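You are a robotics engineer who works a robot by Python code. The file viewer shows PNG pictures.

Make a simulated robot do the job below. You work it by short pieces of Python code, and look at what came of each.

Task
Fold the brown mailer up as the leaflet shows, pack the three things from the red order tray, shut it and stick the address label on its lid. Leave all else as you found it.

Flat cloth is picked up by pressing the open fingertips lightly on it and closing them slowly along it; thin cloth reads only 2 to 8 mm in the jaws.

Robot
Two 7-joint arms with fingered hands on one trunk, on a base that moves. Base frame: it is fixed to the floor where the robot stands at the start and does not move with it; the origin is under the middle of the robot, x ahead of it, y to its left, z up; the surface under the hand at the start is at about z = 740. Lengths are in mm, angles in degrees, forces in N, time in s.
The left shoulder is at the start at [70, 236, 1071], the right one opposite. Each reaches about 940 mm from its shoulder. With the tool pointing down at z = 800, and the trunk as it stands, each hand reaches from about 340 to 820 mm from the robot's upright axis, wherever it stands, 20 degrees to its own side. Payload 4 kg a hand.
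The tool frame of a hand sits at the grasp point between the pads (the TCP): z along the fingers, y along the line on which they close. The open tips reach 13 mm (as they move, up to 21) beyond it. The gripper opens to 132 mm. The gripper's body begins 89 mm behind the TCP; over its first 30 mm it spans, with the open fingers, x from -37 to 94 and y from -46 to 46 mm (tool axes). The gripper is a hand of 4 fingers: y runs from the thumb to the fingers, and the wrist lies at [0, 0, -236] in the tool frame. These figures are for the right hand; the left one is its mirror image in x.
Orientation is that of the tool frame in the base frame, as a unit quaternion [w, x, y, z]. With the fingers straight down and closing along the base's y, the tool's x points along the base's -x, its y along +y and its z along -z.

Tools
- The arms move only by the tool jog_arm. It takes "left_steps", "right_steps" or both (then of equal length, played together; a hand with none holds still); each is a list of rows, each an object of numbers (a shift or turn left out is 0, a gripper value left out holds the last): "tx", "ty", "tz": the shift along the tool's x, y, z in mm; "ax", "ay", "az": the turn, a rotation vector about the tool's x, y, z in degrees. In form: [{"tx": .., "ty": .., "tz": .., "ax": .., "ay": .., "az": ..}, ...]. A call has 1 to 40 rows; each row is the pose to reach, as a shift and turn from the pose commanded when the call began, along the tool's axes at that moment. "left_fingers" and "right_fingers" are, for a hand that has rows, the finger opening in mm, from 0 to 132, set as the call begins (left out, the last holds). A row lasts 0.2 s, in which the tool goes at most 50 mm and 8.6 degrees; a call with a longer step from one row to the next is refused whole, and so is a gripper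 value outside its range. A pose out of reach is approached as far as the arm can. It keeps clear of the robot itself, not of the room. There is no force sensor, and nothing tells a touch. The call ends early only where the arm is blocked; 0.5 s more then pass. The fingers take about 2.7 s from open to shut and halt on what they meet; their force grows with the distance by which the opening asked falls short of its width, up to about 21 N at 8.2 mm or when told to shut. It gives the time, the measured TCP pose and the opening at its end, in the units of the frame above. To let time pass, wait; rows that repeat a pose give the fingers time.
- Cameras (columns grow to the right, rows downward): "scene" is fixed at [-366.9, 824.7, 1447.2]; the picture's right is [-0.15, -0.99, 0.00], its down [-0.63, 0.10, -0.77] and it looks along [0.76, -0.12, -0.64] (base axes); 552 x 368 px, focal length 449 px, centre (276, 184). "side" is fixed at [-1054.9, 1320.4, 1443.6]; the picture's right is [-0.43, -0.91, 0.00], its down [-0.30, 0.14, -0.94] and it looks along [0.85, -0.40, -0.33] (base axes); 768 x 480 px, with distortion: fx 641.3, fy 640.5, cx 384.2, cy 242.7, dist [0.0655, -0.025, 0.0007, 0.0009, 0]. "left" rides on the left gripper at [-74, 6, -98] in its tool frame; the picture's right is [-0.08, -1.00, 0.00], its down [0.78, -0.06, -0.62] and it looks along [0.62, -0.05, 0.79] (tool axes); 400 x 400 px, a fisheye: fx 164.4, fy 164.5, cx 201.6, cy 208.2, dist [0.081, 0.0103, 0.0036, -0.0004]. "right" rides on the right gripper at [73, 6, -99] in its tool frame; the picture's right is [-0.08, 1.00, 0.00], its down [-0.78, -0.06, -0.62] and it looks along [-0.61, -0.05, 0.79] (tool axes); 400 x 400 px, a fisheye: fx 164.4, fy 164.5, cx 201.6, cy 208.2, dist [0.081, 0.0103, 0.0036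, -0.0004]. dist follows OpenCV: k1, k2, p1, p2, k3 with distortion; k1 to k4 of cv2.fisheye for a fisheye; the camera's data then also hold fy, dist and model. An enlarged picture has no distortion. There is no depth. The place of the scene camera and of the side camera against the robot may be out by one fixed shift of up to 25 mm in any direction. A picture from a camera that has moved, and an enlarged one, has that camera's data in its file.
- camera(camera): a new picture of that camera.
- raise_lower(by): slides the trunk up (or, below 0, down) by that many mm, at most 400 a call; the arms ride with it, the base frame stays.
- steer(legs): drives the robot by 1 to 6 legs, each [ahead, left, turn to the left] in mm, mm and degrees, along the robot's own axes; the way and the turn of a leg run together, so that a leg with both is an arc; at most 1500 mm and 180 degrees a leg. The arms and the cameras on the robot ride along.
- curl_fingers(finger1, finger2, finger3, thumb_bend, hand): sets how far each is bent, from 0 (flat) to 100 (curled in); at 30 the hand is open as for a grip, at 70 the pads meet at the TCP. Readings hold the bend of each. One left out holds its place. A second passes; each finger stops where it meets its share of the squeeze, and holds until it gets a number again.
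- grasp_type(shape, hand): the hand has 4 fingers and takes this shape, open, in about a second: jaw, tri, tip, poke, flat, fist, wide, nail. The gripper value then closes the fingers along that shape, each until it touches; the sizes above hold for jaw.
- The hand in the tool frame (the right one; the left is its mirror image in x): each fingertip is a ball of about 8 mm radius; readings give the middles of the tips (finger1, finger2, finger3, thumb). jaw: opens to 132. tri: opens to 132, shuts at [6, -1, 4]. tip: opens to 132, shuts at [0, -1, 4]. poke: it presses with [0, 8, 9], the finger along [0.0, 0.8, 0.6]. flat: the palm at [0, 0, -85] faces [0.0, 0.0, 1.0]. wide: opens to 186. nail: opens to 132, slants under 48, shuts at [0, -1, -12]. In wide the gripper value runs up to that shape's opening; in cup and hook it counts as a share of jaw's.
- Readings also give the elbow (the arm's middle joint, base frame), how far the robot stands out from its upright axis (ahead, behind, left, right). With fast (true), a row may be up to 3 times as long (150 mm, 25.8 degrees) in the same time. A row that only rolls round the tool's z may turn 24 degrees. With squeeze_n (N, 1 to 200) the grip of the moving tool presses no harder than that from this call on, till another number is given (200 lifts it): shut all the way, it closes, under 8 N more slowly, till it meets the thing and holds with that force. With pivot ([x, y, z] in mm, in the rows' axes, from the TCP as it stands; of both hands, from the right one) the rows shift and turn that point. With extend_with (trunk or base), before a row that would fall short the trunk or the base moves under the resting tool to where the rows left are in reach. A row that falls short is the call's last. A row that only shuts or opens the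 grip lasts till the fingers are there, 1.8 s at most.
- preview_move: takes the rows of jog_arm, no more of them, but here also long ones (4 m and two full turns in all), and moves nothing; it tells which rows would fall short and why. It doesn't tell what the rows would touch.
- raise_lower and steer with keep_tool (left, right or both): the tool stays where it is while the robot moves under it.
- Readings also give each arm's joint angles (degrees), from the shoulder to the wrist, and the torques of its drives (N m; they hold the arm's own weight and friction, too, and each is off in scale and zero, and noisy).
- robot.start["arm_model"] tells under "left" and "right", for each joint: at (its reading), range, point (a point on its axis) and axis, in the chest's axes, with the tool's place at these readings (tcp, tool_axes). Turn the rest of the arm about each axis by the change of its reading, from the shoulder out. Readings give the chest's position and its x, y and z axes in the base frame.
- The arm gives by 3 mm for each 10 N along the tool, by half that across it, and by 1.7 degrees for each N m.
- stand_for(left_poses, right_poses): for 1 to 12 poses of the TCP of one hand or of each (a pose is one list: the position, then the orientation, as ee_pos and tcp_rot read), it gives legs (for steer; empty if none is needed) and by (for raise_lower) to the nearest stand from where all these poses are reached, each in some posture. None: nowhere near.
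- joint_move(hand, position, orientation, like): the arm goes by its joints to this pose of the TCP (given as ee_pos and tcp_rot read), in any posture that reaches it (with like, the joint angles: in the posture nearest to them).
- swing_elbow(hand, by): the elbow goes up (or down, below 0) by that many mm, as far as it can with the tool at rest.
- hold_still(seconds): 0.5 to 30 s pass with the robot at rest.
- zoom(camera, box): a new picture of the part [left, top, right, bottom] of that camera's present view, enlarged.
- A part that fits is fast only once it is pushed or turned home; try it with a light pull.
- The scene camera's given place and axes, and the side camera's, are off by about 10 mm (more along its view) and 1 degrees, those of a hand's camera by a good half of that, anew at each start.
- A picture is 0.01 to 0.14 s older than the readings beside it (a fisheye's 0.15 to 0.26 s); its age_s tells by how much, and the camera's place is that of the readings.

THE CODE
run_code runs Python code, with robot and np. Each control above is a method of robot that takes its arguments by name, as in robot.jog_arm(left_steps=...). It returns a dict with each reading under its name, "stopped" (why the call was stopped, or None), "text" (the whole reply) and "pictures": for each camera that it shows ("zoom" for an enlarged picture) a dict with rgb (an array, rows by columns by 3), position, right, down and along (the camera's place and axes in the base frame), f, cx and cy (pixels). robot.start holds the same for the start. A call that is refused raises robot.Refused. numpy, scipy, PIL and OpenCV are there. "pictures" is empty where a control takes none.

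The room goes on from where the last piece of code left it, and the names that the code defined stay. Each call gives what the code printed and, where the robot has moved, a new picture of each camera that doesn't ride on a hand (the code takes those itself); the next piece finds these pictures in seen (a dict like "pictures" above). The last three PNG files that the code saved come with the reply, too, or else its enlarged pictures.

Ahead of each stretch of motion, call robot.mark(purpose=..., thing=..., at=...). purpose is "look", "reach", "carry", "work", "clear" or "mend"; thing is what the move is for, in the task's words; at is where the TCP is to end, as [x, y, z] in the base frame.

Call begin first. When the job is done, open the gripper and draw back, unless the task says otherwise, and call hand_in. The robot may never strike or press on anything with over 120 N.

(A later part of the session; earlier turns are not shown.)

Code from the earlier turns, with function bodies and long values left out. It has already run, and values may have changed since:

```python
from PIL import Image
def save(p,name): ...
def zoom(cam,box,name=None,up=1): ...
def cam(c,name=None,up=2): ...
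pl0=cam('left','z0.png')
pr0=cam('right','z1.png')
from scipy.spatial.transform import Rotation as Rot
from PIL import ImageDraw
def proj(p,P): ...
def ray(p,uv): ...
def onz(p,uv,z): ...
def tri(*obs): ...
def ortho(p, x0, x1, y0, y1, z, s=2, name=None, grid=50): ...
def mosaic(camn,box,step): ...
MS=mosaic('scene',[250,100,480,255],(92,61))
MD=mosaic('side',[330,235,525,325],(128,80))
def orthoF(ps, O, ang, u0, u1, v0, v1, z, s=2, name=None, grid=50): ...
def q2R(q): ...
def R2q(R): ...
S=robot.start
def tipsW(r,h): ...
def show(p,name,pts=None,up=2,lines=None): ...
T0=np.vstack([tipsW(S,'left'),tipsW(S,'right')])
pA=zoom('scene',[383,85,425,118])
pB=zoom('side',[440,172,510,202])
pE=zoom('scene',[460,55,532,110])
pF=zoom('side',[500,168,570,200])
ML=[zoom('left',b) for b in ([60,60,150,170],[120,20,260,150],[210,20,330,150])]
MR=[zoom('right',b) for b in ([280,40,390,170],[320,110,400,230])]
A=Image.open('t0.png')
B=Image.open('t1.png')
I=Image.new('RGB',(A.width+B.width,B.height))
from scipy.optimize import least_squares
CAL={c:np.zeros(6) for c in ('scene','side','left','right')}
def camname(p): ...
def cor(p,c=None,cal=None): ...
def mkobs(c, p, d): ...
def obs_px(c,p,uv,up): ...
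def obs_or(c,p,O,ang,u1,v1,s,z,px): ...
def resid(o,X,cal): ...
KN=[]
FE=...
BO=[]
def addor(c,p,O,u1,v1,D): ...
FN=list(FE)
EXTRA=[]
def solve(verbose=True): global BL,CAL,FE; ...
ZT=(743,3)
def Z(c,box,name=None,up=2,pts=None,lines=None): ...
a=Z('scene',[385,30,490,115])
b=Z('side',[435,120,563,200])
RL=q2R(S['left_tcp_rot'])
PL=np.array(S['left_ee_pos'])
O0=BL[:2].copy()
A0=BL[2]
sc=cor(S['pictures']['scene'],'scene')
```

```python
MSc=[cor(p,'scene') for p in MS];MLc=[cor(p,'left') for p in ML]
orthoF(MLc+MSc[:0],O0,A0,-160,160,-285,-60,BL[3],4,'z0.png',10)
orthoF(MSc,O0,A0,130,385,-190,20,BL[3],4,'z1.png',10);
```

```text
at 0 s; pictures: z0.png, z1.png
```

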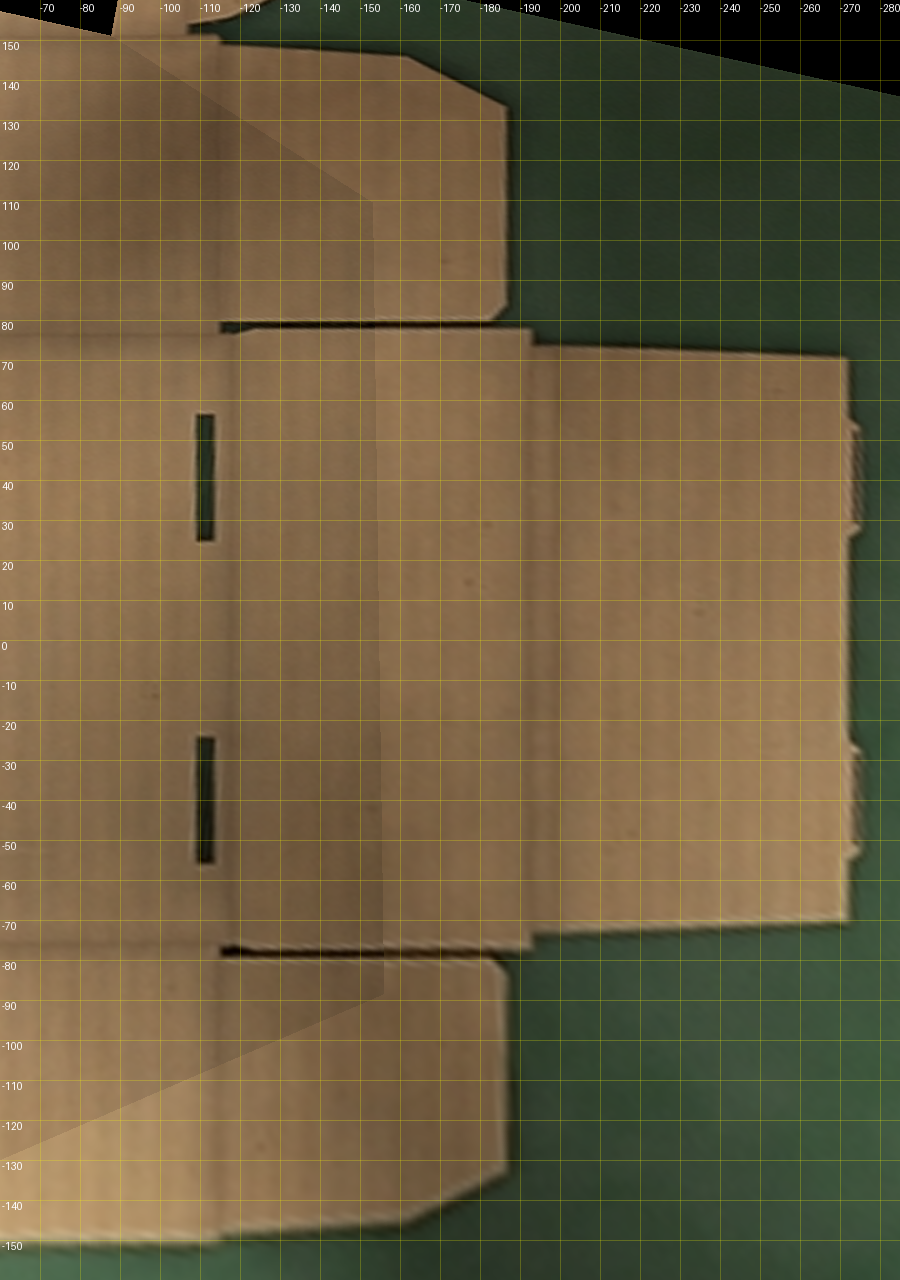

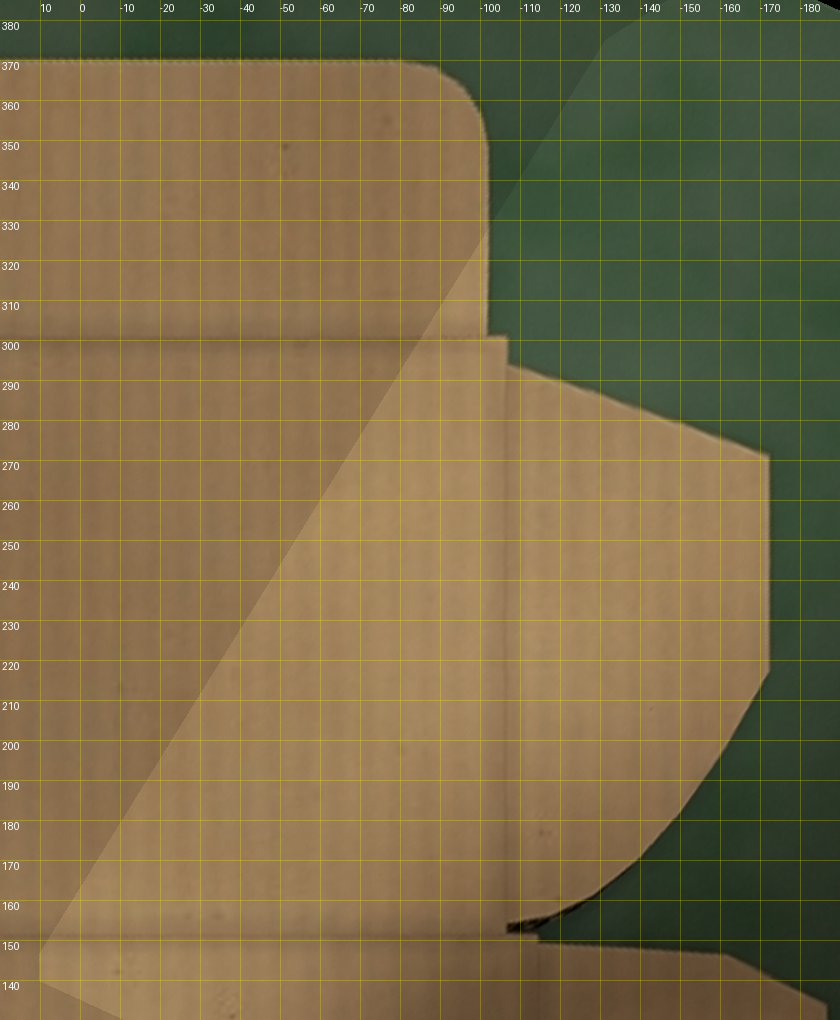

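```python
def Rx(a): return Rot.from_euler('x',a,degrees=True).as_matrix()
def Ry(a): return Rot.from_euler('y',a,degrees=True).as_matrix()
def Rz(a): return Rot.from_euler('z',a,degrees=True).as_matrix()
def unit(v): v=np.asarray(v,float);return v/np.linalg.norm(v)
class Fr:
    def __init__(s,x,y,a,z): s.o=np.array([x,y,z],float);s.a=a;s.R=Rz(a)
    def w(s,P): return np.asarray(P,float)@s.R.T+s.o
    def b(s,P): return (np.asarray(P,float)-s.o)@s.R
TB=Fr(BL[0],BL[1],BL[2],BL[3]-3)   # table frame (u,v,w)
BX=Fr(BL[0],BL[1],BL[2],BL[3]-3)   # box frame
def ori(z,y):
    z=unit(z);y=np.asarray(y,float);y=unit(y-z*(y@z));return np.stack([np.cross(y,z),y,z],1)
# ---- arm model
AM=S['arm_model']
def fk(h,q):
    m=AM[h];R=np.eye(3);t=np.zeros(3);pts=[]
    for i in range(7):
        p=np.array(m['point'][i]);pts.append(R@p+t)
        Ri=Rot.from_rotvec(np.radians(q[i]-m['at'][i])*unit(m['axis'][i])).as_matrix()
        t=t+R@(p-Ri@p);R=R@Ri
    return R@np.array(m['tcp'])+t,R@np.array(m['tool_axes']).T,np.array(pts)
def ik(h,P,R,q0,wc=0.02):
    rg=np.array(AM[h]['range']);mid=rg.mean(1);hw=(rg[:,1]-rg[:,0])/2
    def f(q):
        p,r,_=fk(h,q);return np.concatenate([p-P,Rot.from_matrix(r@R.T).as_rotvec()*300,wc*50*((q-mid)/hw)**3])
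    s=least_squares(f,np.clip(q0,rg[:,0]+1,rg[:,1]-1),bounds=(rg[:,0],rg[:,1]),max_nfev=60)
    return s.x,np.linalg.norm(s.fun[:6]),np.min(np.minimum(s.x-rg[:,0],rg[:,1]-s.x))
def test(stand,dz,poses):
    C=np.array([stand[0]+2.5,stand[1],1073.6+dz-TB.o[2]]);out=[]
    for n,h,P,R in poses:
        best=None
        for q0 in ([60,30,-30,80,-40,20,0],[40,80,0,90,-60,30,0],[110,20,-90,80,-60,30,0],[30,20,0,90,0,0,0]):
            q,e,m=ik(h,np.array(P)-C,R,np.array(q0,float))
            if best is None or (e>2,-m)<(best[1]>2,-best[2]): best=(q,e,m)
        el=fk(h,best[0])[2][3]+C
        out.append(f"{n:12s} e{best[1]:5.1f} m{best[2]:4.0f} q{np.round(best[0])} elbow{np.round(el)}")
    print(stand,dz);print('\n'.join(out))
s45=np.sqrt(.5)
poses=[('Lhold','left',(-20,30,10),ori((.55,-.35,-.75),(0.5,.8,0))),
('Rfront','right',(-150,-50,10),ori((.4,0,-.9),(1,0,0))),
('Rdust','right',(240,-170,10),ori((0,.6,-.8),(0,1,0))),
('RlidUp','right',(0,-110,200),ori((0,.8,-.6),(0,1,0))),
('Rwing','right',(0,-280,10),ori((0,0,-1),(0,1,0))),
('Lwing','left',(0,280,10),ori((0,0,-1),(0,-1,0))),
('RwingUp','right',(0,-170,150),ori((0,0,-1),(0,1,0))),
('LwingUp','left',(0,170,150),ori((0,0,-1),(0,-1,0))),
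('Rspool','right',(165,-460,20),ori((0,0,-1),(0,1,0))),
]
for st,dz in (((-560,-60),0),((-560,-60),130)): test(st,dz,poses)
```

```text
(-560, -60) 0
Lhold        e  0.0 m  18 q[  94.   51. -113.  126.  -35.  -33. -153.] elbow[-249.  410.  343.]
Rfront       e 22.2 m   0 q[  18.    9.  -55.  128.   -0. -115.   55.] elbow[-362. -334.    3.]
Rdust        e 25.2 m   3 q[  84.    3. -144.   10.   -0.   74.   84.] elbow[-146. -312.  266.]
RlidUp       e  0.0 m  36 q[ 97.  47. -87. 100. -48.  33.  70.] elbow[-232. -546.  355.]
Rwing        e  0.0 m  17 q[ 111.   31. -124.   95.  -67.   16.   62.] elbow[-192. -469.  421.]
Lwing        e  0.0 m  14 q[ 110.   48. -124.   90.  -70.   14.   41.] elbow[-247.  398.  407.]
RwingUp      e  0.0 m  19 q[ 128.   14. -126.   91.  -65.   36.   73.] elbow[-209. -373.  525.]
LwingUp      e  0.0 m  14 q[ 130.   33. -130.   96.  -70.   32.   56.] elbow[-244.  324.  518.]
Rspool       e 10.9 m   0 q[  97.   14. -147.   23.  -67.   51.   18.] elbow[-148. -379.  341.]
(-560, -60) 130
Lhold        e  0.0 m  32 q[  0.  12.  -8. 111. -52. -56. 127.] elbow[-457.  234.  126.]
Rfront       e  0.0 m  15 q[  16.   15.  -62.  116.   -3. -100.   66.] elbow[-382. -369.  130.]
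Rdust        e 52.1 m   5 q[  74.    3. -142.   10.   -0.   63.   78.] elbow[-162. -310.  338.]
RlidUp       e  0.0 m  37 q[ 79.  46. -85.  97. -47.  25.  57.] elbow[-231. -541.  407.]
Rwing        e  0.0 m  19 q[  90.   31. -117.   85.  -65.    2.   55.] elbow[-177. -466.  444.]
Lwing        e  0.0 m  19 q[  86.   47. -112.   81.  -65.    2.   35.] elbow[-232.  392.  441.]
RwingUp      e  0.0 m  20 q[ 111.   16. -122.   91.  -64.   20.   73.] elbow[-166. -384.  564.]
LwingUp      e  0.0 m  17 q[ 111.   36. -124.   95.  -67.   16.   57.] elbow[-209.  342.  558.]
Rspool       e  0.0 m  23 q[ 60.  13.   5.  25. -15. -86. -89.] elbow[-182. -393.  313.]
at 0 s; pictures: none, as the robot has not moved
```

```python
orthoF(cor(pl0,'left'),O0,A0,-1300,0,-800,900,0,0.6,'z0.png',100)
Z('side',[330,380,700,480],'z1.png',1.5);
```

```text
at 0 s; pictures: z0.png, z1.png
```

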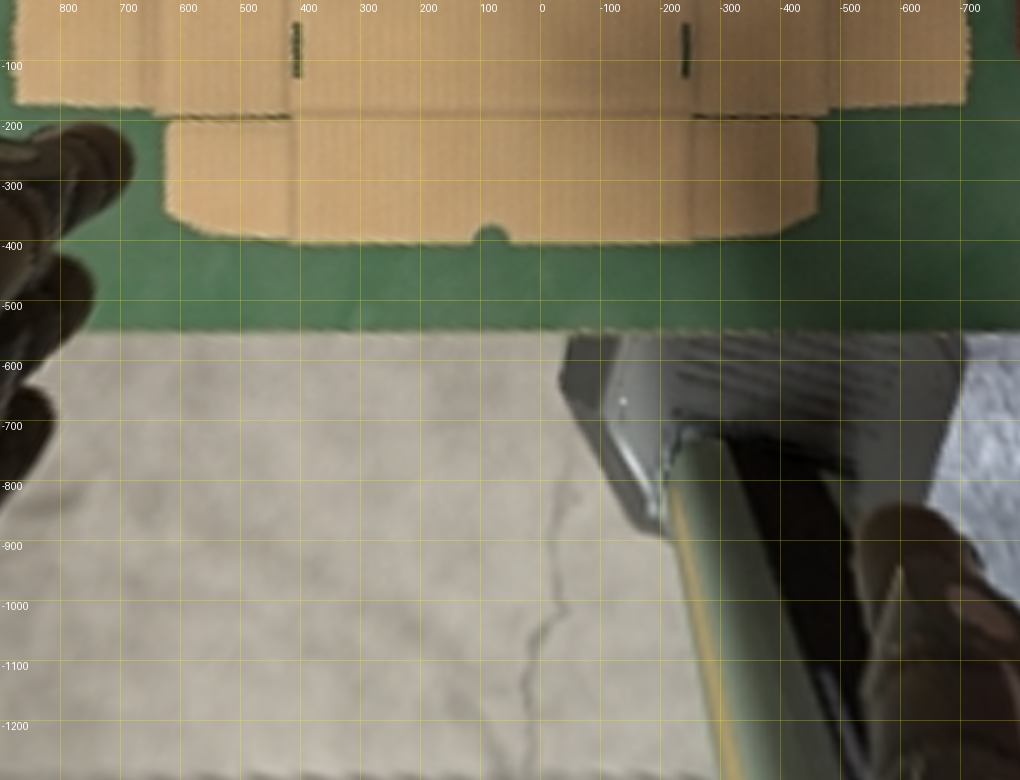

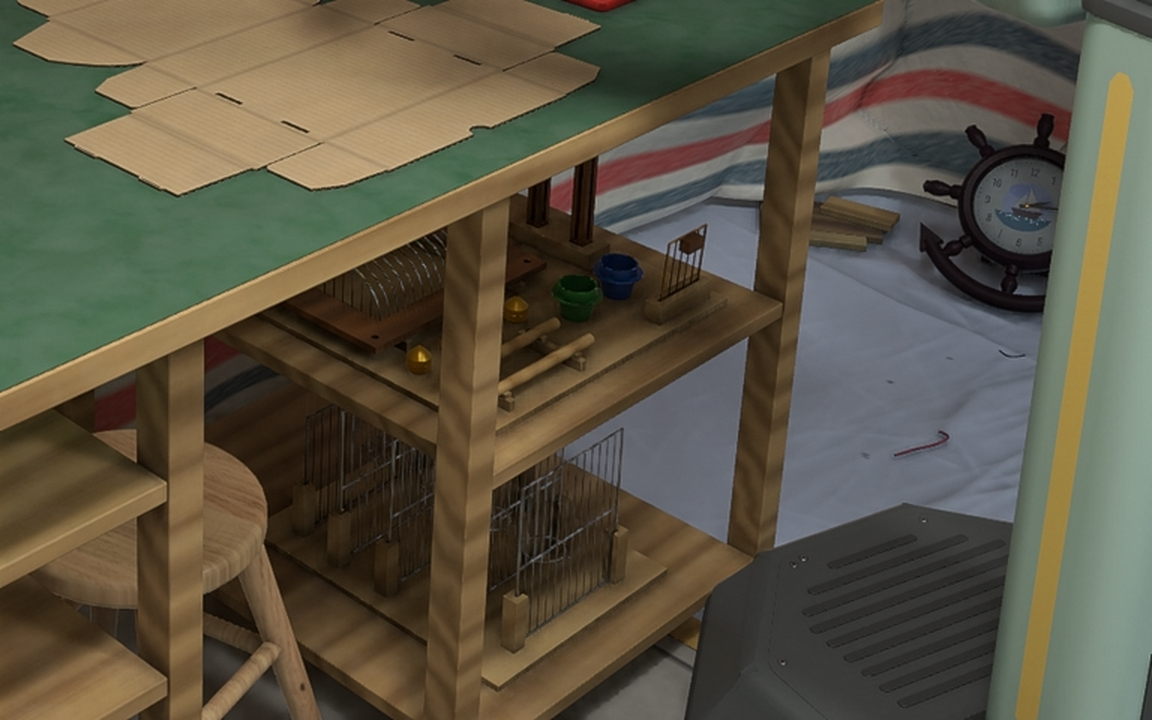

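```python
from scipy.interpolate import PchipInterpolator
from scipy.spatial.transform import Slerp
CMD={};LAST=S
def meas(h,r=None):
    r=r or LAST;return np.array(r[h+'_ee_pos'],float),q2R(r[h+'_tcp_rot'])
def sync(hs=('left','right')):
    for h in hs: CMD[h]=meas(h)
def rep(r=None,F=None):
    r=r or LAST;F=F or BX
    if r.get('stopped'): print('STOPPED:',r['stopped'])
    for h in ('left','right'):
        P,R=meas(h,r);dP=F.R.T@(P-CMD[h][0]);dR=np.degrees(F.R.T@Rot.from_matrix(R@CMD[h][1].T).as_rotvec())
        print(h,'tcp',F.b(P).round(1),'err',dP.round(1),dR.round(1),'w',r[h+'_gripper_width'],'q',np.round(r[h+'_joint angles']).astype(int),'elb',F.b(r[h+'_elbow']).round(0))
        print('   tips',F.b(tipsW(r,h)).round(1).tolist())
def mark(purpose,thing,at,F=None):
    robot.mark(purpose=purpose,thing=thing,at=[float(x) for x in (F or BX).w(at)])
mark('reach','brown mailer',(-3,-52,210))
LAST=robot.steer(legs=[[-50,255,16.6]]);sync();print(LAST['text'])
xy=LAST['robot x, y, heading'];print(TB.b([xy[0],xy[1],0]),xy[2]);rep()
```

```text
clock: 2.5
left_ee_pos: [113.0, 727.6, 1026.9]
left_tcp_rot: [-0.002, -0.144, 0.99, 0.0]
left_gripper_width: 132.0
left_shape: jaw
left_bend: [30.0, 30.0, 30.0, 30.0]
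left_fingertips: [[-23.5, 73.5, 5.1], [-0.1, 73.7, 4.9], [23.0, 74.1, 5.4], [0.5, -76.3, 4.1]]
left_joint angles: [15.5, 138.9, 4.2, 124.6, -75.9, 50.8, -143.8]
left_joint torques: [6.05, 10.42, 3.77, -7.85, -0.04, 0.01, 0.01]
left_elbow: [-190.8, 689.4, 1331.6]
right_ee_pos: [418.4, 406.2, 949.8]
right_tcp_rot: [0.0, -0.144, 0.99, 0.0]
right_gripper_width: 131.9
right_shape: jaw
right_bend: [30.0, 30.0, 30.0, 30.0]
right_fingertips: [[23.2, 73.6, 4.6], [-0.5, 74.0, 4.9], [-23.1, 74.1, 4.4], [-0.4, -74.4, 4.3]]
right_joint angles: [123.9, 3.5, -105.6, 79.8, -83.7, 35.5, 73.6]
right_joint torques: [19.18, 3.86, 5.55, -5.16, 0.21, 0.04, 0.02]
right_elbow: [324.7, 124.4, 1259.2]
trunk travel left (down, up): [-550.0, 390.0]
robot x, y, heading: [-89.7, 240.0, 16.6]
stands out: [582.0, 288.0, 546.0, 301.0]
chest position: [-85.5, 240.9, 1070.9]
chest axes: [[0.9584, 0.2856, -0.0026], [-0.2856, 0.9584, -0.0013], [0.0022, 0.002, 1.0]]
[-539.61  -70.2  -741.11] 16.6
left tcp [-205.1  338.4  285.8] err [0. 0. 0.] [0. 0. 0.] w 132.0 q [  16  139    4  125  -76   51 -144] elb [-507.  389.  590.]
   tips [[-181.4, 411.8, 280.6], [-204.8, 412.1, 280.9], [-227.9, 412.6, 280.5], [-205.9, 262.1, 281.7]]
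right tcp [ -5.2 -57.3 208.7] err [0. 0. 0.] [0. 0. 0.] w 131.9 q [ 124    4 -106   80  -84   36   74] elb [-176. -300.  518.]
   tips [[-28.1, 16.4, 204.1], [-4.4, 16.7, 203.8], [18.2, 16.7, 204.3], [-5.0, -131.7, 204.4]]
at 3 s; pictures: scene, side
```

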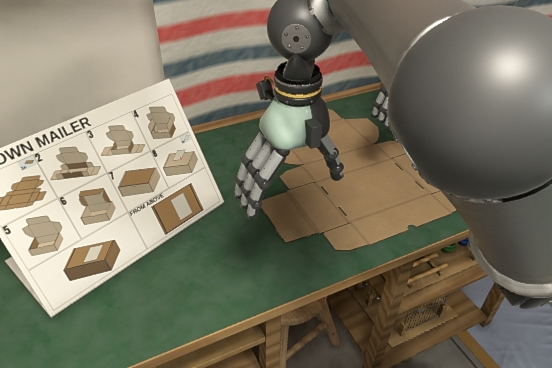

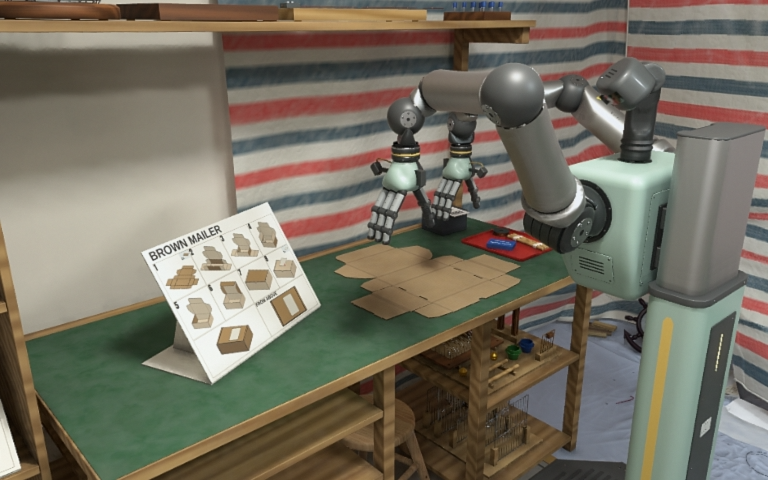

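```python
def boxaround(c,P,half,p=None):
    if c in('scene','side'): p=cor(S['pictures'][c],c)
    elif p is None: p=cor(cam(c),c)
    uv=proj(p,P);l,t=uv.min(0)-half;r,b=uv.max(0)+half
    H,W=p['rgb'].shape[:2]
    return [int(max(l,0)),int(max(t,0)),int(min(r,W)),int(min(b,H))]
def balls(p,name,T,rad,up):
    im=Image.fromarray(np.asarray(p['rgb']).astype(np.uint8));im=im.resize((int(im.width*up),int(im.height*up)),Image.LANCZOS);d=ImageDraw.Draw(im)
    for X,r in zip(T,rad):
        n=unit(X-p['position']);a=unit(np.cross(n,[0,0,1]));b=np.cross(n,a);t=np.linspace(0,2*np.pi,40)
        d.line([tuple(x) for x in (proj(p,X+r*(np.outer(np.cos(t),a)+np.outer(np.sin(t),b)))+.5)*up],fill=(255,0,0))
    im.save(name)
T1=np.vstack([tipsW(LAST,'left'),tipsW(LAST,'right')]);RAD=[8,8,8,9]*2
pA=zoom('scene',boxaround('scene',T1[:4],12));balls(cor(pA,'scene'),'z0.png',T1,RAD,2)
pB=zoom('side',boxaround('side',T1,10));balls(cor(pB,'side'),'z1.png',T1,RAD,1.5)
pr1=cam('right');pl1=cam('left')
MR1=[zoom('right',b) for b in ([80,20,240,160],[200,20,380,160],[100,120,260,260],[220,120,380,260])]
orthoF([cor(p,'right') for p in MR1],O0,A0,-160,390,-300,200,BL[3],1.8,'z2.png');
```

```text
at 3 s; pictures: z0.png, z1.png, z2.png
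```

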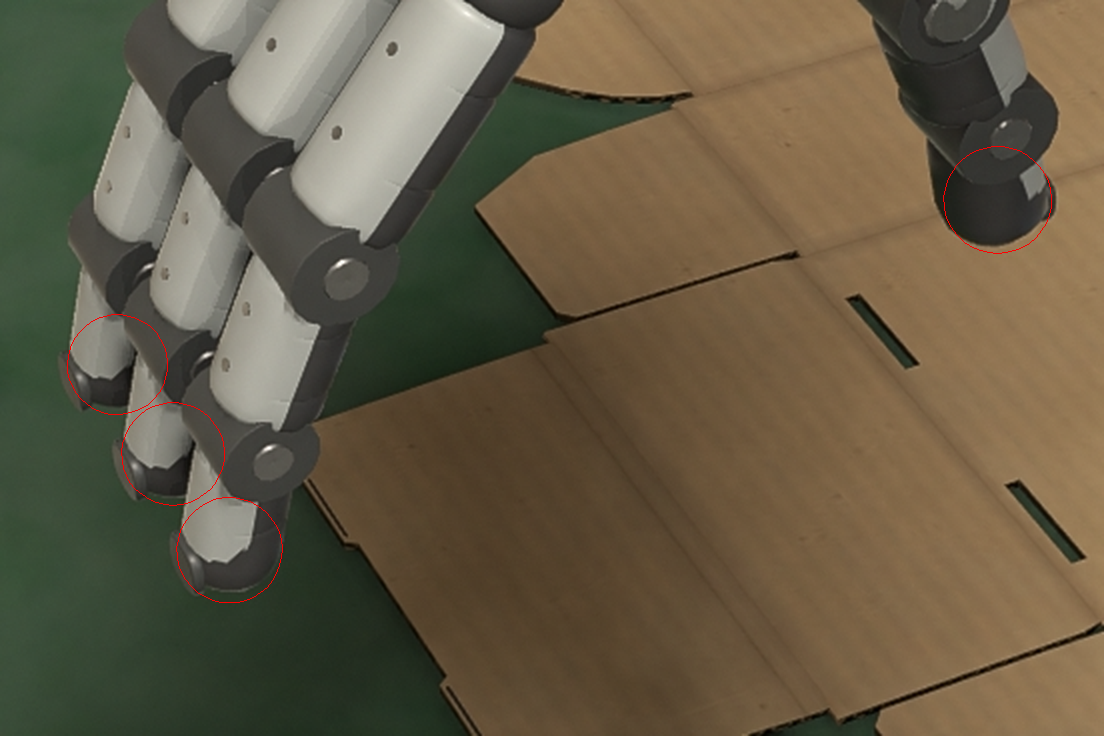

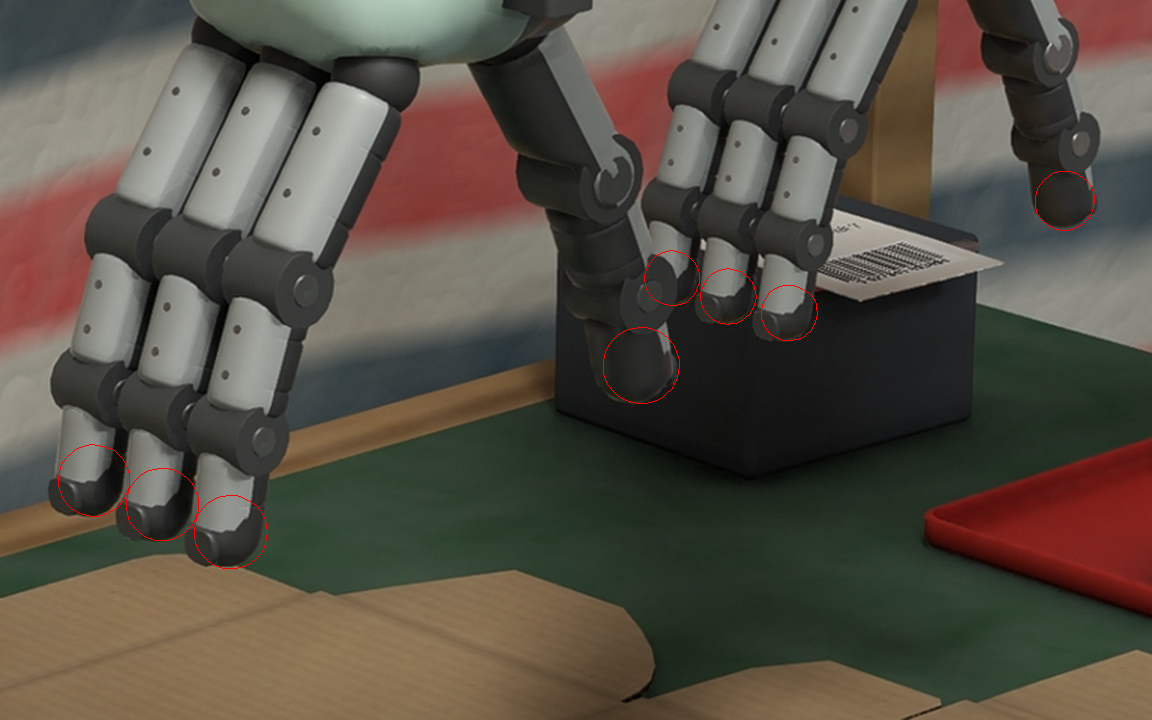

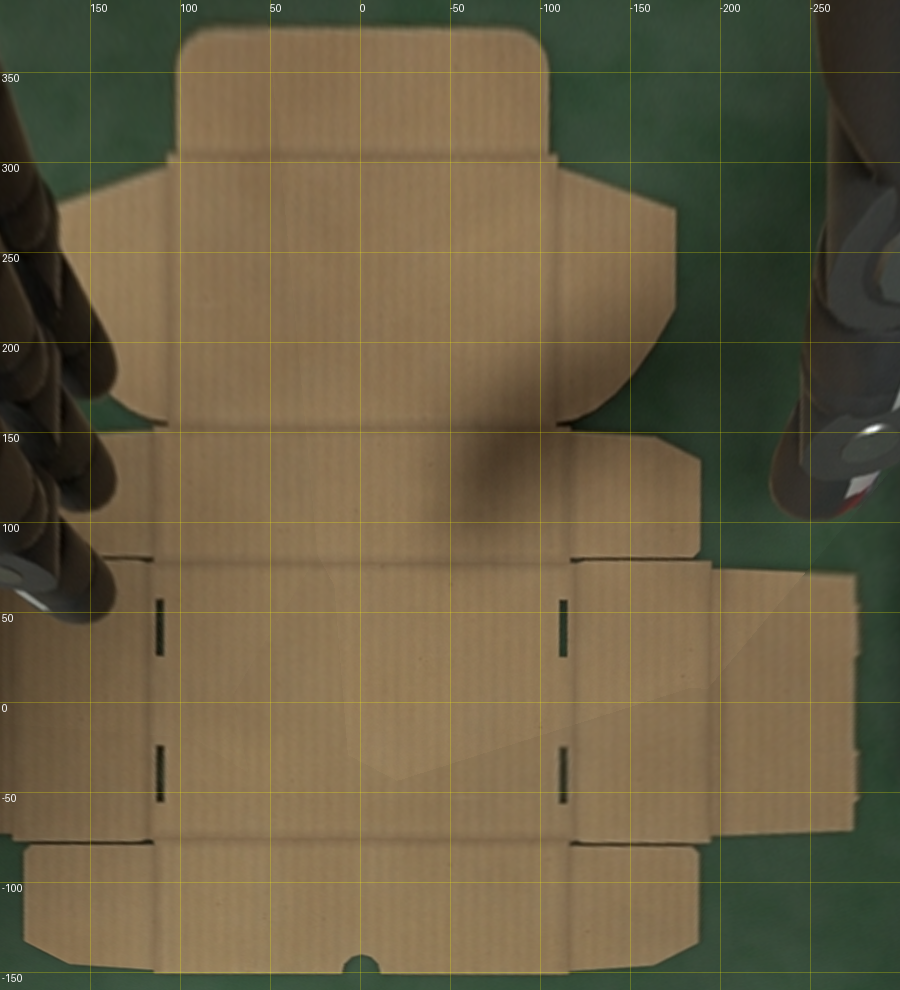

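```python
_cor=cor
def cor(p,c=None,cal=None):
    q=_cor(p,c,cal);R=np.stack([p['right'],p['down'],p['along']],1).astype(float);U,_,Vt=np.linalg.svd(R)
    q['nom']=(np.asarray(p['position'],float),U@Vt);return q
def ob(q,d):
    R=np.stack([q['right'],q['down'],q['along']],1);return (q['cam'],q['nom'][0],q['nom'][1],R.T@unit(d))
def ob_px(q,uv,up): return ob(q,ray(q,(uv[0]/up-.5,uv[1]/up-.5))[1])
def ob_or(q,O,ang,u1,v1,s,z,px):
    u=u1-px[1]/s;v=v1-px[0]/s;cs,sn=np.cos(np.radians(ang)),np.sin(np.radians(ang))
    return ob(q,np.array([O[0]+cs*u-sn*v,O[1]+sn*u+cs*v,z])-q['position'])
q=cor(MR1[0],'right')
for (n,sg),px in {('slotB',1):(160,627.5),('slotF',1):(160,773.5),('slotB',-1):(563,628.5),('slotF',-1):(563,775),('wingB',-1):(855,575),('wingF',-1):(853.5,830),('dust',-1):(676,208),('lid',1):(167.5,154),('lid',-1):(557,154),('fw',1):(154.5,972),('fw',-1):(570,974),('earB',-1):(700,460),('earF',1):(24,941),('earF',-1):(698.5,942),('swB',-1):(711,561),('swF',-1):(710,843)}.items():
    BO.append((ob_or(q,O0,A0,390,200,1.8,BL[3],px),n,sg))
q=cor(pA,'scene')
for i,d in ((0,(-1,-8)),(1,(-1,-8)),(2,(-1,-9)),(3,(-6,-8))): KN.append((ob_px(q,(proj(q,T1[i])[0]+.5)*2+d,2),T1[i],1.0))
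q=cor(pB,'side')
for i,d in ((0,(-3,-1)),(1,(-2,-1)),(2,(-1,-2)),(3,(-5,-1)),(4,(-1,-1)),(5,(-1,-1)),(6,(-1,-1)),(7,(-1,-1))): KN.append((ob_px(q,(proj(q,T1[i])[0]+.5)*1.5+d,1.5),T1[i],1.0))
solve()
TB=Fr(BL[0],BL[1],BL[2],BL[3]-3);BX=Fr(BL[0],BL[1],BL[2],BL[3]-3)
mark('reach','brown mailer, lid flap',(240,-180,10))
LAST=robot.grasp_type(shape='nail',hand='right');print(LAST['text'])
cam('right','z0.png');Z('side',boxaround('side',T1[4:],30),'z1.png',1.5);
```

```text
{'scene': array([-10.59,   2.41, -11.29,  -0.46,   0.81,  -0.5 ]), 'side': array([-1.98, -6.89, 12.68,  0.13, -0.13,  0.05]), 'left': array([-1.76,  7.19, -4.8 ,  0.6 , -0.08, -0.1 ]), 'right': array([-8.55,  3.24, -9.18,  0.22,  0.67,  0.01])}
blank [404.35 463.64  16.77 745.48] sd [1.4  0.76 0.05 0.83]
{'slotB': array([ 40.31, 111.1 ]), 'slotF': array([-40.31, 111.23]), 'wingB': array([ 70.23, 271.31]), 'wingF': array([-70.31, 271.47]), 'dust': array([270.12, 171.92]), 'lid': array([300.16, 107.01]), 'fw': array([-150.03,  114.94]), 'earB': array([132.68, 186.11]), 'earF': array([-132.73,  186.31]), 'swB': array([ 77.3 , 192.33]), 'swF': array([-77.39, 192.48])}
known res [0.8, 1.1, 1.0, 1.8, 0.6, 0.9, 0.8, 1.9, 0.5, 0.4, 0.3, 0.3, 0.4, 0.4, 0.4, 0.3, 0.4, 1.0, 0.1, 0.2, 0.5, 0.8, 0.3, 0.2, 0.2, 0.3]
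rms 0.4219613349276652
clock: 3.4
left_ee_pos: [113.1, 727.9, 1026.6]
left_tcp_rot: [-0.002, -0.144, 0.99, 0.0]
left_gripper_width: 132.0
left_shape: jaw
left_bend: [30.0, 30.0, 30.0, 30.0]
left_fingertips: [[-23.5, 73.5, 5.1], [-0.1, 73.7, 4.9], [23.0, 74.1, 5.4], [0.5, -76.3, 4.1]]
left_joint angles: [15.5, 138.9, 4.2, 124.6, -75.9, 50.8, -143.9]
left_joint torques: [6.78, 9.98, 3.68, -8.1, -0.08, 0.01, -0.01]
left_elbow: [-190.8, 689.4, 1331.6]
right_ee_pos: [418.3, 406.4, 949.6]
right_tcp_rot: [-0.001, -0.144, 0.99, 0.0]
right_gripper_width: 132.0
right_shape: nail
right_bend: [6.0, 30.0, 6.0, 26.0]
right_fingertips: [[23.1, 99.3, -9.5], [-0.5, 74.0, 4.9], [-23.0, 98.3, -8.9], [-1.3, -76.0, 4.0]]
right_joint angles: [123.9, 3.5, -105.6, 79.8, -83.7, 35.5, 73.6]
right_joint torques: [19.01, 3.98, 5.8, -6.16, 0.19, 0.08, 0.0]
right_elbow: [324.7, 124.4, 1259.2]
trunk travel left (down, up): [-550.0, 390.0]
robot x, y, heading: [-89.7, 239.9, 16.6]
stands out: [582.0, 288.0, 546.0, 301.0]
chest position: [-85.5, 241.1, 1070.9]
chest axes: [[0.9584, 0.2854, -0.0027], [-0.2854, 0.9584, -0.0016], [0.0021, 0.0023, 1.0]]
at 3 s; pictures: scene, side, z0.png, z1.png
```

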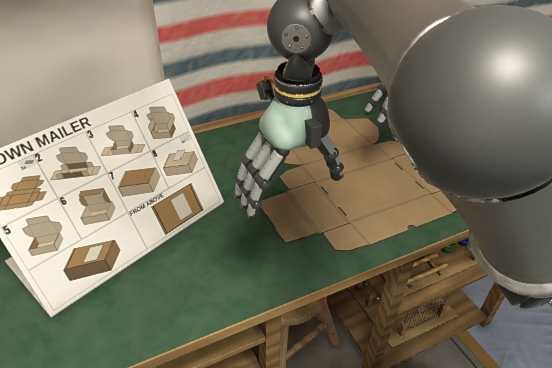

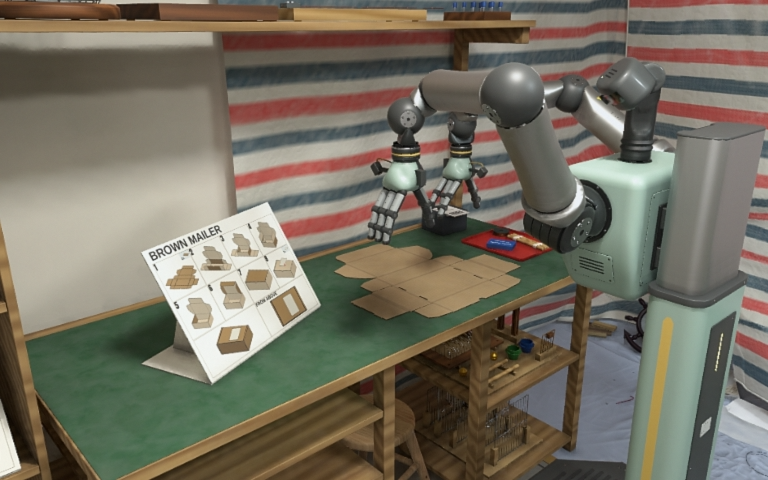

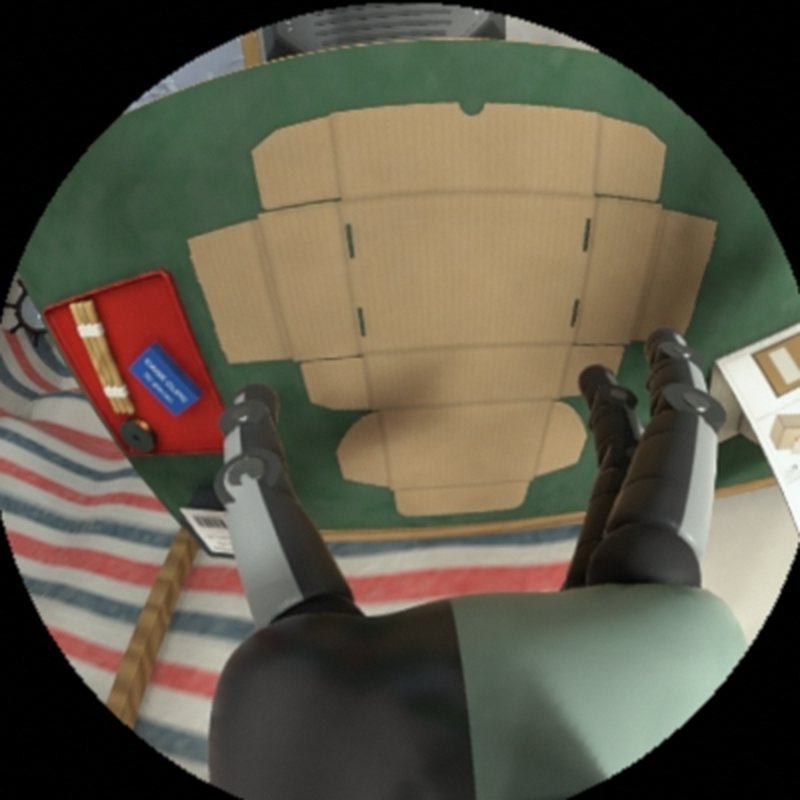

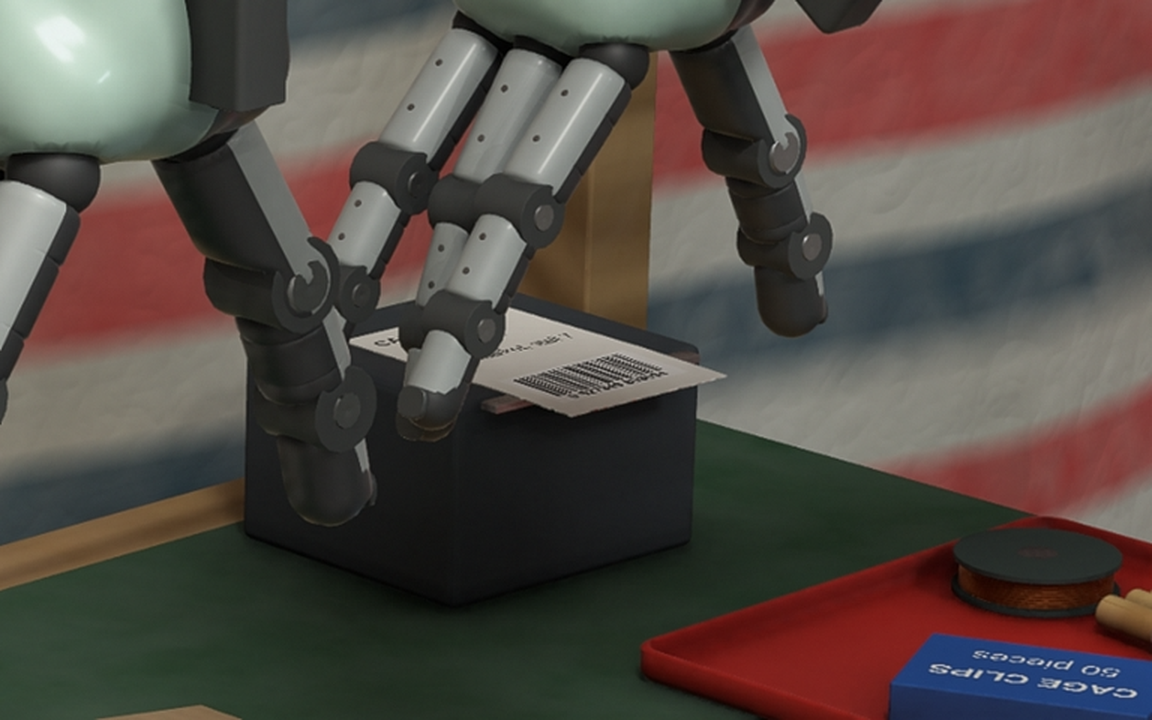

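```python
# ---------- paths (poses in a frame F: (P,R))
def toW(pose,F=None):
    F=F or BX;return F.w(pose[0]),F.R@pose[1]
def toB(pose,F=None):
    F=F or BX;return F.b(pose[0]),F.R.T@pose[1]
def cur(h,F=None): return toB(CMD[h],F)
def ang(Ra,Rb): return np.degrees(np.linalg.norm(Rot.from_matrix(Ra.T@Rb).as_rotvec()))
def route(h,wps,v=40,w=7.5,n=None,F=None,start=None,ease=True):
    W=[start or cur(h,F)]+[(np.asarray(p,float),r) for p,r in wps]
    d=[max(np.linalg.norm(W[i+1][0]-W[i][0])/v,ang(W[i][1],W[i+1][1])/w,1e-3) for i in range(len(W)-1)]
    s=np.r_[0,np.cumsum(d)]
    fp=PchipInterpolator(s,np.array([x[0] for x in W]));fr=Slerp(s,Rot.from_matrix(np.array([x[1] for x in W])))
    n=n or max(1,int(np.ceil(s[-1]+(1.5 if ease else 0))))
    while True:
        vel=np.ones(n)
        if ease and n>=4: vel[0]=vel[-1]=.4;vel[1]=vel[-2]=.85
        t=np.clip(np.cumsum(vel)/vel.sum()*s[-1],0,s[-1])
        out=[(fp(x),fr(x).as_matrix()) for x in t];Q=[W[0]]+out
        if max(np.linalg.norm(Q[i+1][0]-Q[i][0]) for i in range(n))<49.5 and max(ang(Q[i][1],Q[i+1][1]) for i in range(n))<8.5: return out
        n+=1
def mkrows(h,poses,F=None):
    P0,R0=CMD[h];rows=[]
    for ps in poses:
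        P,R=toW(ps,F);t=R0.T@(P-P0);a=np.degrees(Rot.from_matrix(R0.T@R).as_rotvec())
        rows.append(dict(zip(('tx','ty','tz','ax','ay','az'),[round(float(x),3) for x in np.r_[t,a]])))
    return rows
LOG=[]
def play(L=None,R=None,lf=None,rf=None,F=None,quiet=False,**kw):
    global LAST
    n=max(len(L or []),len(R or []))
    if L: L=list(L)+[L[-1]]*(n-len(L))
    if R: R=list(R)+[R[-1]]*(n-len(R))
    for i in range(0,n,40):
        a=dict(kw)
        if L: a['left_steps']=mkrows('left',L[i:i+40],F)
        if R: a['right_steps']=mkrows('right',R[i:i+40],F)
        if lf is not None and i==0: a['left_fingers']=lf
        if rf is not None and i==0: a['right_fingers']=rf
        LAST=robot.jog_arm(**a);LOG.append(LAST)
        if L: CMD['left']=toW(L[i:i+40][-1],F)
        if R: CMD['right']=toW(R[i:i+40][-1],F)
        if LAST['stopped']:
            print(LAST['text'][:700]);rep(F=F);raise RuntimeError('stopped')
    if not quiet: rep(F=F)
    return LAST
def prev(L=None,R=None,F=None):
    n=max(len(L or []),len(R or []));a={}
    k=np.unique(np.linspace(0,n-1,min(n,40)).round().astype(int))
    if L: L=list(L)+[L[-1]]*(n-len(L));a['left_steps']=mkrows('left',[L[i] for i in k],F)
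    if R: R=list(R)+[R[-1]]*(n-len(R));a['right_steps']=mkrows('right',[R[i] for i in k],F)
    r=robot.preview_move(**a);print(r['text'][:900]);return r
def at(pt,local,R): return (np.asarray(pt,float)-R@np.asarray(local,float),R)
# ---------- mailer model (box frame, mid plane w=1.5)
def rotabout(p,ax,a):
    R=Rot.from_rotvec(np.radians(a)*unit(ax)).as_matrix();T=np.eye(4);T[:3,:3]=R;p=np.array(p,float);T[:3,3]=p-R@p;return T
H=1.5
PAN={'base':(None,None,None,[(76,118),(76,-118),(-76,-118),(-76,118)]),
'front':('base',(-76,0,H),(0,1,0),[(-76,115),(-150,115),(-150,-115),(-76,-115)]),
'back':('base',(76,0,H),(0,-1,0),[(76,115),(151,115),(151,-115),(76,-115)]),
'lid':('back',(151,0,H),(0,-1,0),[(151,107),(300,107),(300,-107),(151,-107)]),
'tuck':('lid',(300,0,H),(0,-1,0),[(300,102),(348,102),(363,95),(369,80),(369,-80),(363,-95),(348,-102),(300,-102)])}
for sg,n in ((1,'L'),(-1,'R')):
    m=lambda L:[(u,sg*v) for u,v in L]
    PAN['earF'+n]=('front',(0,sg*114.5,H),(sg,0,0),m([(-79.5,114.5),(-79.5,182),(-84,186),(-133,186),(-145.5,162),(-148.5,114.5)]))
    PAN['earB'+n]=('back',(0,sg*114.5,H),(sg,0,0),m([(79.5,114.5),(79.5,182),(84,186),(133,186),(145.5,162),(148.5,114.5)]))
    PAN['side'+n]=('base',(0,sg*117.8,H),(sg,0,0),m([(77.4,117.8),(77.4,192.2),(-77.4,192.2),(-77.4,117.8)]))
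    PAN['spine'+n]=('side'+n,(0,sg*192.2,H),(sg,0,0),m([(73.5,192.2),(73.5,198.8),(-73.5,198.8),(-73.5,192.2)]))
    PAN['inner'+n]=('spine'+n,(0,sg*198.8,H),(sg,0,0),m([(73.5,198.8),(70.3,271.4),(-70.3,271.4),(-73.5,198.8)]))
    PAN['dust'+n]=('lid',(0,sg*106.2,H),(sg,0,0),m([(154,106.2),(156,117),(162,129.5),(171,140),(183,150.5),(198,161.5),(217,172),(270,172),(293.5,106.2)]))
ANG={}
def ptf(A):
    T={}
    for n,(par,p,ax,poly) in PAN.items(): T[n]=np.eye(4) if par is None else T[par]@rotabout(p,ax,A.get(n,0))
    return T
def panels(A=None,w=H):
    T=ptf(ANG if A is None else A)
    return {n:np.array([(T[n]@[u,v,w,1])[:3] for u,v in PAN[n][3]]) for n in PAN}
def ppt(A,n,u,v,w=H): return (ptf(A)[n]@[u,v,w,1])[:3]
def outlines(A=None,F=None): return [(F or BX).w(np.vstack([p,p[:1]])) for p in panels(A).values()]
# ---------- hand model: spheres in the tool frame
def chain(tip,k=0.6):
    sg=1 if tip[3] else -1;y=sg*tip[1]-27;z=tip[2]+89;d=min(np.hypot(y,z),107.4)
    ps=np.radians(np.linspace(0,110,221));a=33.5*np.sin(ps)+22*np.sin(ps*(1+k));b=52+33.5*np.cos(ps)+22*np.cos(ps*(1+k))
    i=np.argmin(abs(np.hypot(a,b)-d));a0=np.arctan2(y,z)+np.arctan2(a[i],b[i])
    J=[np.array([27.,-89.])]
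    for l,t in ((52,a0),(33.5,a0-ps[i]),(22,a0-ps[i]*(1+k))): J.append(J[-1]+l*np.array([np.sin(t),np.cos(t)]))
    return [np.array([tip[0],sg*j[0],j[1]]) for j in J]
def hspheres(h,tips):
    m=1 if h=='right' else -1;Sx=[]
    for i,t in enumerate(tips):
        J=chain(list(t)+[i<3]);e=1 if i==3 else 0
        for a,b,r,n in ((0,1,11,6),(1,2,10,4),(2,3,9,2)):
            for s in np.arange(n)/n: Sx.append((*(J[a]+(J[b]-J[a])*s),r+e,i))
        Sx.append((*J[3],8+e,10+i))
    for x in (-14,14):
        for y in (-22,22): Sx.append((x,y,-110,24,4))
    Sx+=[(0,0,-130,36,4),(0,0,-160,30,4),(0,0,-185,30,4),(0,0,-236,47,6),(m*77,6,-112,21,5),(m*50,6,-122,14,5),(-m*34,0,-115,14,4)]
    return np.array(Sx)
def place(Sx,pose):
    O=Sx.copy();O[:,:3]=Sx[:,:3]@pose[1].T+pose[0];return O
def polydist(P,poly):
    n=unit(np.cross(poly[1]-poly[0],poly[2]-poly[0]));hgt=(P-poly[0])@n;Q=P-np.outer(hgt,n);ins=np.ones(len(P),bool);de=np.full(len(P),1e9)
    for i in range(len(poly)):
        a,b=poly[i],poly[(i+1)%len(poly)];ins&=(np.cross(b-a,Q-a)@n>=0)
        t=np.clip((P-a)@(b-a)/((b-a)@(b-a)),0,1);de=np.minimum(de,np.linalg.norm(P-a-np.outer(t,b-a),axis=1))
    return np.where(ins,abs(hgt),de)
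NM={0:'f1',1:'f2',2:'f3',3:'th',4:'body',5:'cam',6:'wrist',10:'tip1',11:'tip2',12:'tip3',13:'thtip'}
def clear(Sw,A=None,lim=8,skip=()):
    out={}
    for n,poly in panels(A).items():
        if n in skip: continue
        d=polydist(Sw[:,:3],poly)-Sw[:,3]-1.5;i=np.argmin(d)
        if d[i]<lim: out[n]=(NM[int(Sw[i,4])],round(float(d[i]),1))
    d=Sw[:,2]-Sw[:,3];i=np.argmin(d)
    if d[i]<lim: out['table']=(NM[int(Sw[i,4])],round(float(d[i]),1))
    return out
def hh(Sa,Sb):
    D=np.linalg.norm(Sa[:,None,:3]-Sb[None,:,:3],axis=2)-Sa[:,None,3]-Sb[None,:,3];i,j=np.unravel_index(D.argmin(),D.shape)
    return NM[int(Sa[i,4])],NM[int(Sb[j,4])],round(float(D[i,j]),1)
def jawtips(h,w):
    m=1 if h=='right' else -1;y=w/2+8;z=float(np.interp(w,[0,30,66,100,132],[5,10.5,13,11,5]))
    return [[m*23,y,z],[0,y,z],[-m*23,y,z],[0,-y-1.5,z-1]]
RLh=ori((0,0,-1),(0,-1,0))
RRf=ori((np.sin(np.radians(15)),0,-np.cos(np.radians(15))),(1,0,0))
Lh=((35,35,22),RLh)
nailtips=[[23,99,-9],[0,30,-8],[-23,99,-9],[0,-31,-8]]
for ph,al,r in ((0,15,80),(45,15,65),(90,15,60),(125,15,62)):
    Rr=ori((np.sin(np.radians(al)),0,-np.cos(np.radians(al))),(1,0,0))
    pt=ppt({'front':ph},'front',-76-r,-70,-9) if ph else (-160,-70,10)
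    pr=at(pt,nailtips[3],Rr);Sr=place(hspheres('right',nailtips),pr);Sl=place(hspheres('left',jawtips('left',110)),Lh)
    print(ph,hh(Sl,Sr),clear(Sr,{'front':ph}),clear(Sl,{'front':ph}))
```

```text
0 ('f1', 'tip1', 33.4) {'front': ('thtip', 2.7), 'table': ('thtip', 1.1)} {'base': ('tip1', 1.8), 'table': ('tip1', 4.8)}
45 ('f1', 'tip1', 14.0) {'front': ('thtip', -0.0)} {'base': ('tip1', 1.8), 'table': ('tip1', 4.8)}
90 ('cam', 'cam', 14.3) {'front': ('thtip', 0.0)} {'base': ('tip1', 1.8), 'table': ('tip1', 4.8)}
125 ('cam', 'cam', -1.2) {'front': ('thtip', 0.1)} {'base': ('tip1', 1.8), 'table': ('tip1', 4.8)}
at 3 s; pictures: none, as the robot has not moved
```

```python
def tiltu(al): return ori((np.sin(np.radians(al)),0,-np.cos(np.radians(al))),(1,0,0))
Lp=route('left',[((-90,220,190),ori((0,0,-1),(-1,0,0))),((35,50,70),RLh),((35,50,32),RLh)])
Rp=route('right',[at((-165,-80,60),nailtips[3],tiltu(15)),at((-162,-80,24),nailtips[3],tiltu(15))],n=len(Lp))
print(len(Lp));r=prev(Lp,Rp);print(r.keys())
def iktrace(h,poses,q0=None,F=None,step=1):
    q=np.array(q0 if q0 is not None else LAST[h+'_joint angles'],float);C=np.array(LAST['chest position']);CR=np.array(LAST['chest axes']).T
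    for i,ps in list(enumerate(poses)):
        P,R=toW(ps,F);q,e,m=ik(h,CR.T@(P-C),CR.T@R,q)
        if i%step==0 or i==len(poses)-1: print(i,'e%.1f m%.0f'%(e,m),np.round(q).astype(int),(F or BX).b(C+CR@fk(h,q)[2][3]).round())
iktrace('left',Lp,step=8);iktrace('right',Rp,step=8)
```

```text
27
left hand would fall short: row 21, 22, 23, 24, 25, 26, 27 (row 21: joint 2, 5 at its end (1 is at the shoulder); short by 22.0 mm and 7.0 degrees; the last pose is in reach with the trunk moved by -50.0 mm; with extend_with the robot looks for a place from which the rows are in reach)
right hand would fall short: row 19, 20, 21, 22, 23, 24, 25, 26, 27 (row 19: joint 5, 7 at its end (1 is at the shoulder); short by 12.0 mm and 5.0 degrees; another posture of the arm reaches the last pose; with extend_with the robot looks for a place from which the rows are in reach)
left fingertips at the last pose, as now bent (base frame): [[422.0, 444.0, 770.0], [444.0, 451.0, 770.0], [466.0, 457.0, 770.0], [401.0, 594.0, 771.0]]
right fingertips at the last pose, as now bent (base frame): [[384.0, 398.0, 802.0], [371.0, 370.0, 782.0], [398.0, 354.0, 802.0], [232.0, 328.0, 744.0]]
dict_keys(['stopped', 'text', 'left hand would fall short', 'right hand would fall short', 'left fingertips at the last pose, as now bent (base frame)', 'right fingertips at the last pose, as now bent (base frame)', 'pictures'])
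0 e0.0 m6 [  15  141    0  123  -72   51 -143] [-501.  362.  601.]
8 e0.0 m12 [ -7 135  19 123 -67  41 -67] [-402.  379.  581.]
16 e0.0 m4 [-38 143  43 112 -64  33   5] [-267.  334.  548.]
24 e37.3 m0 [-66 147  66 100 -71  17  65] [-179.  309.  445.]
26 e45.3 m0 [-66 147  59 102 -62  15  69] [-178.  310.  442.]
0 e0.0 m21 [ 135   -2 -122   83  -63   48   85] [-209. -290.  556.]
8 e0.0 m21 [ 134   10 -110  108  -63   32  131] [-209. -358.  556.]
16 e0.0 m0 [ 127   11 -105  121  -67   17  172] [-185. -367.  525.]
24 e94.9 m0 [ 95  19 -91 112 -84  -3 172] [-129. -410.  348.]
26 e89.0 m0 [ 89  20 -90 113 -84 -10 172] [-129. -413.  314.]
at 3 s; pictures: scene, side
```

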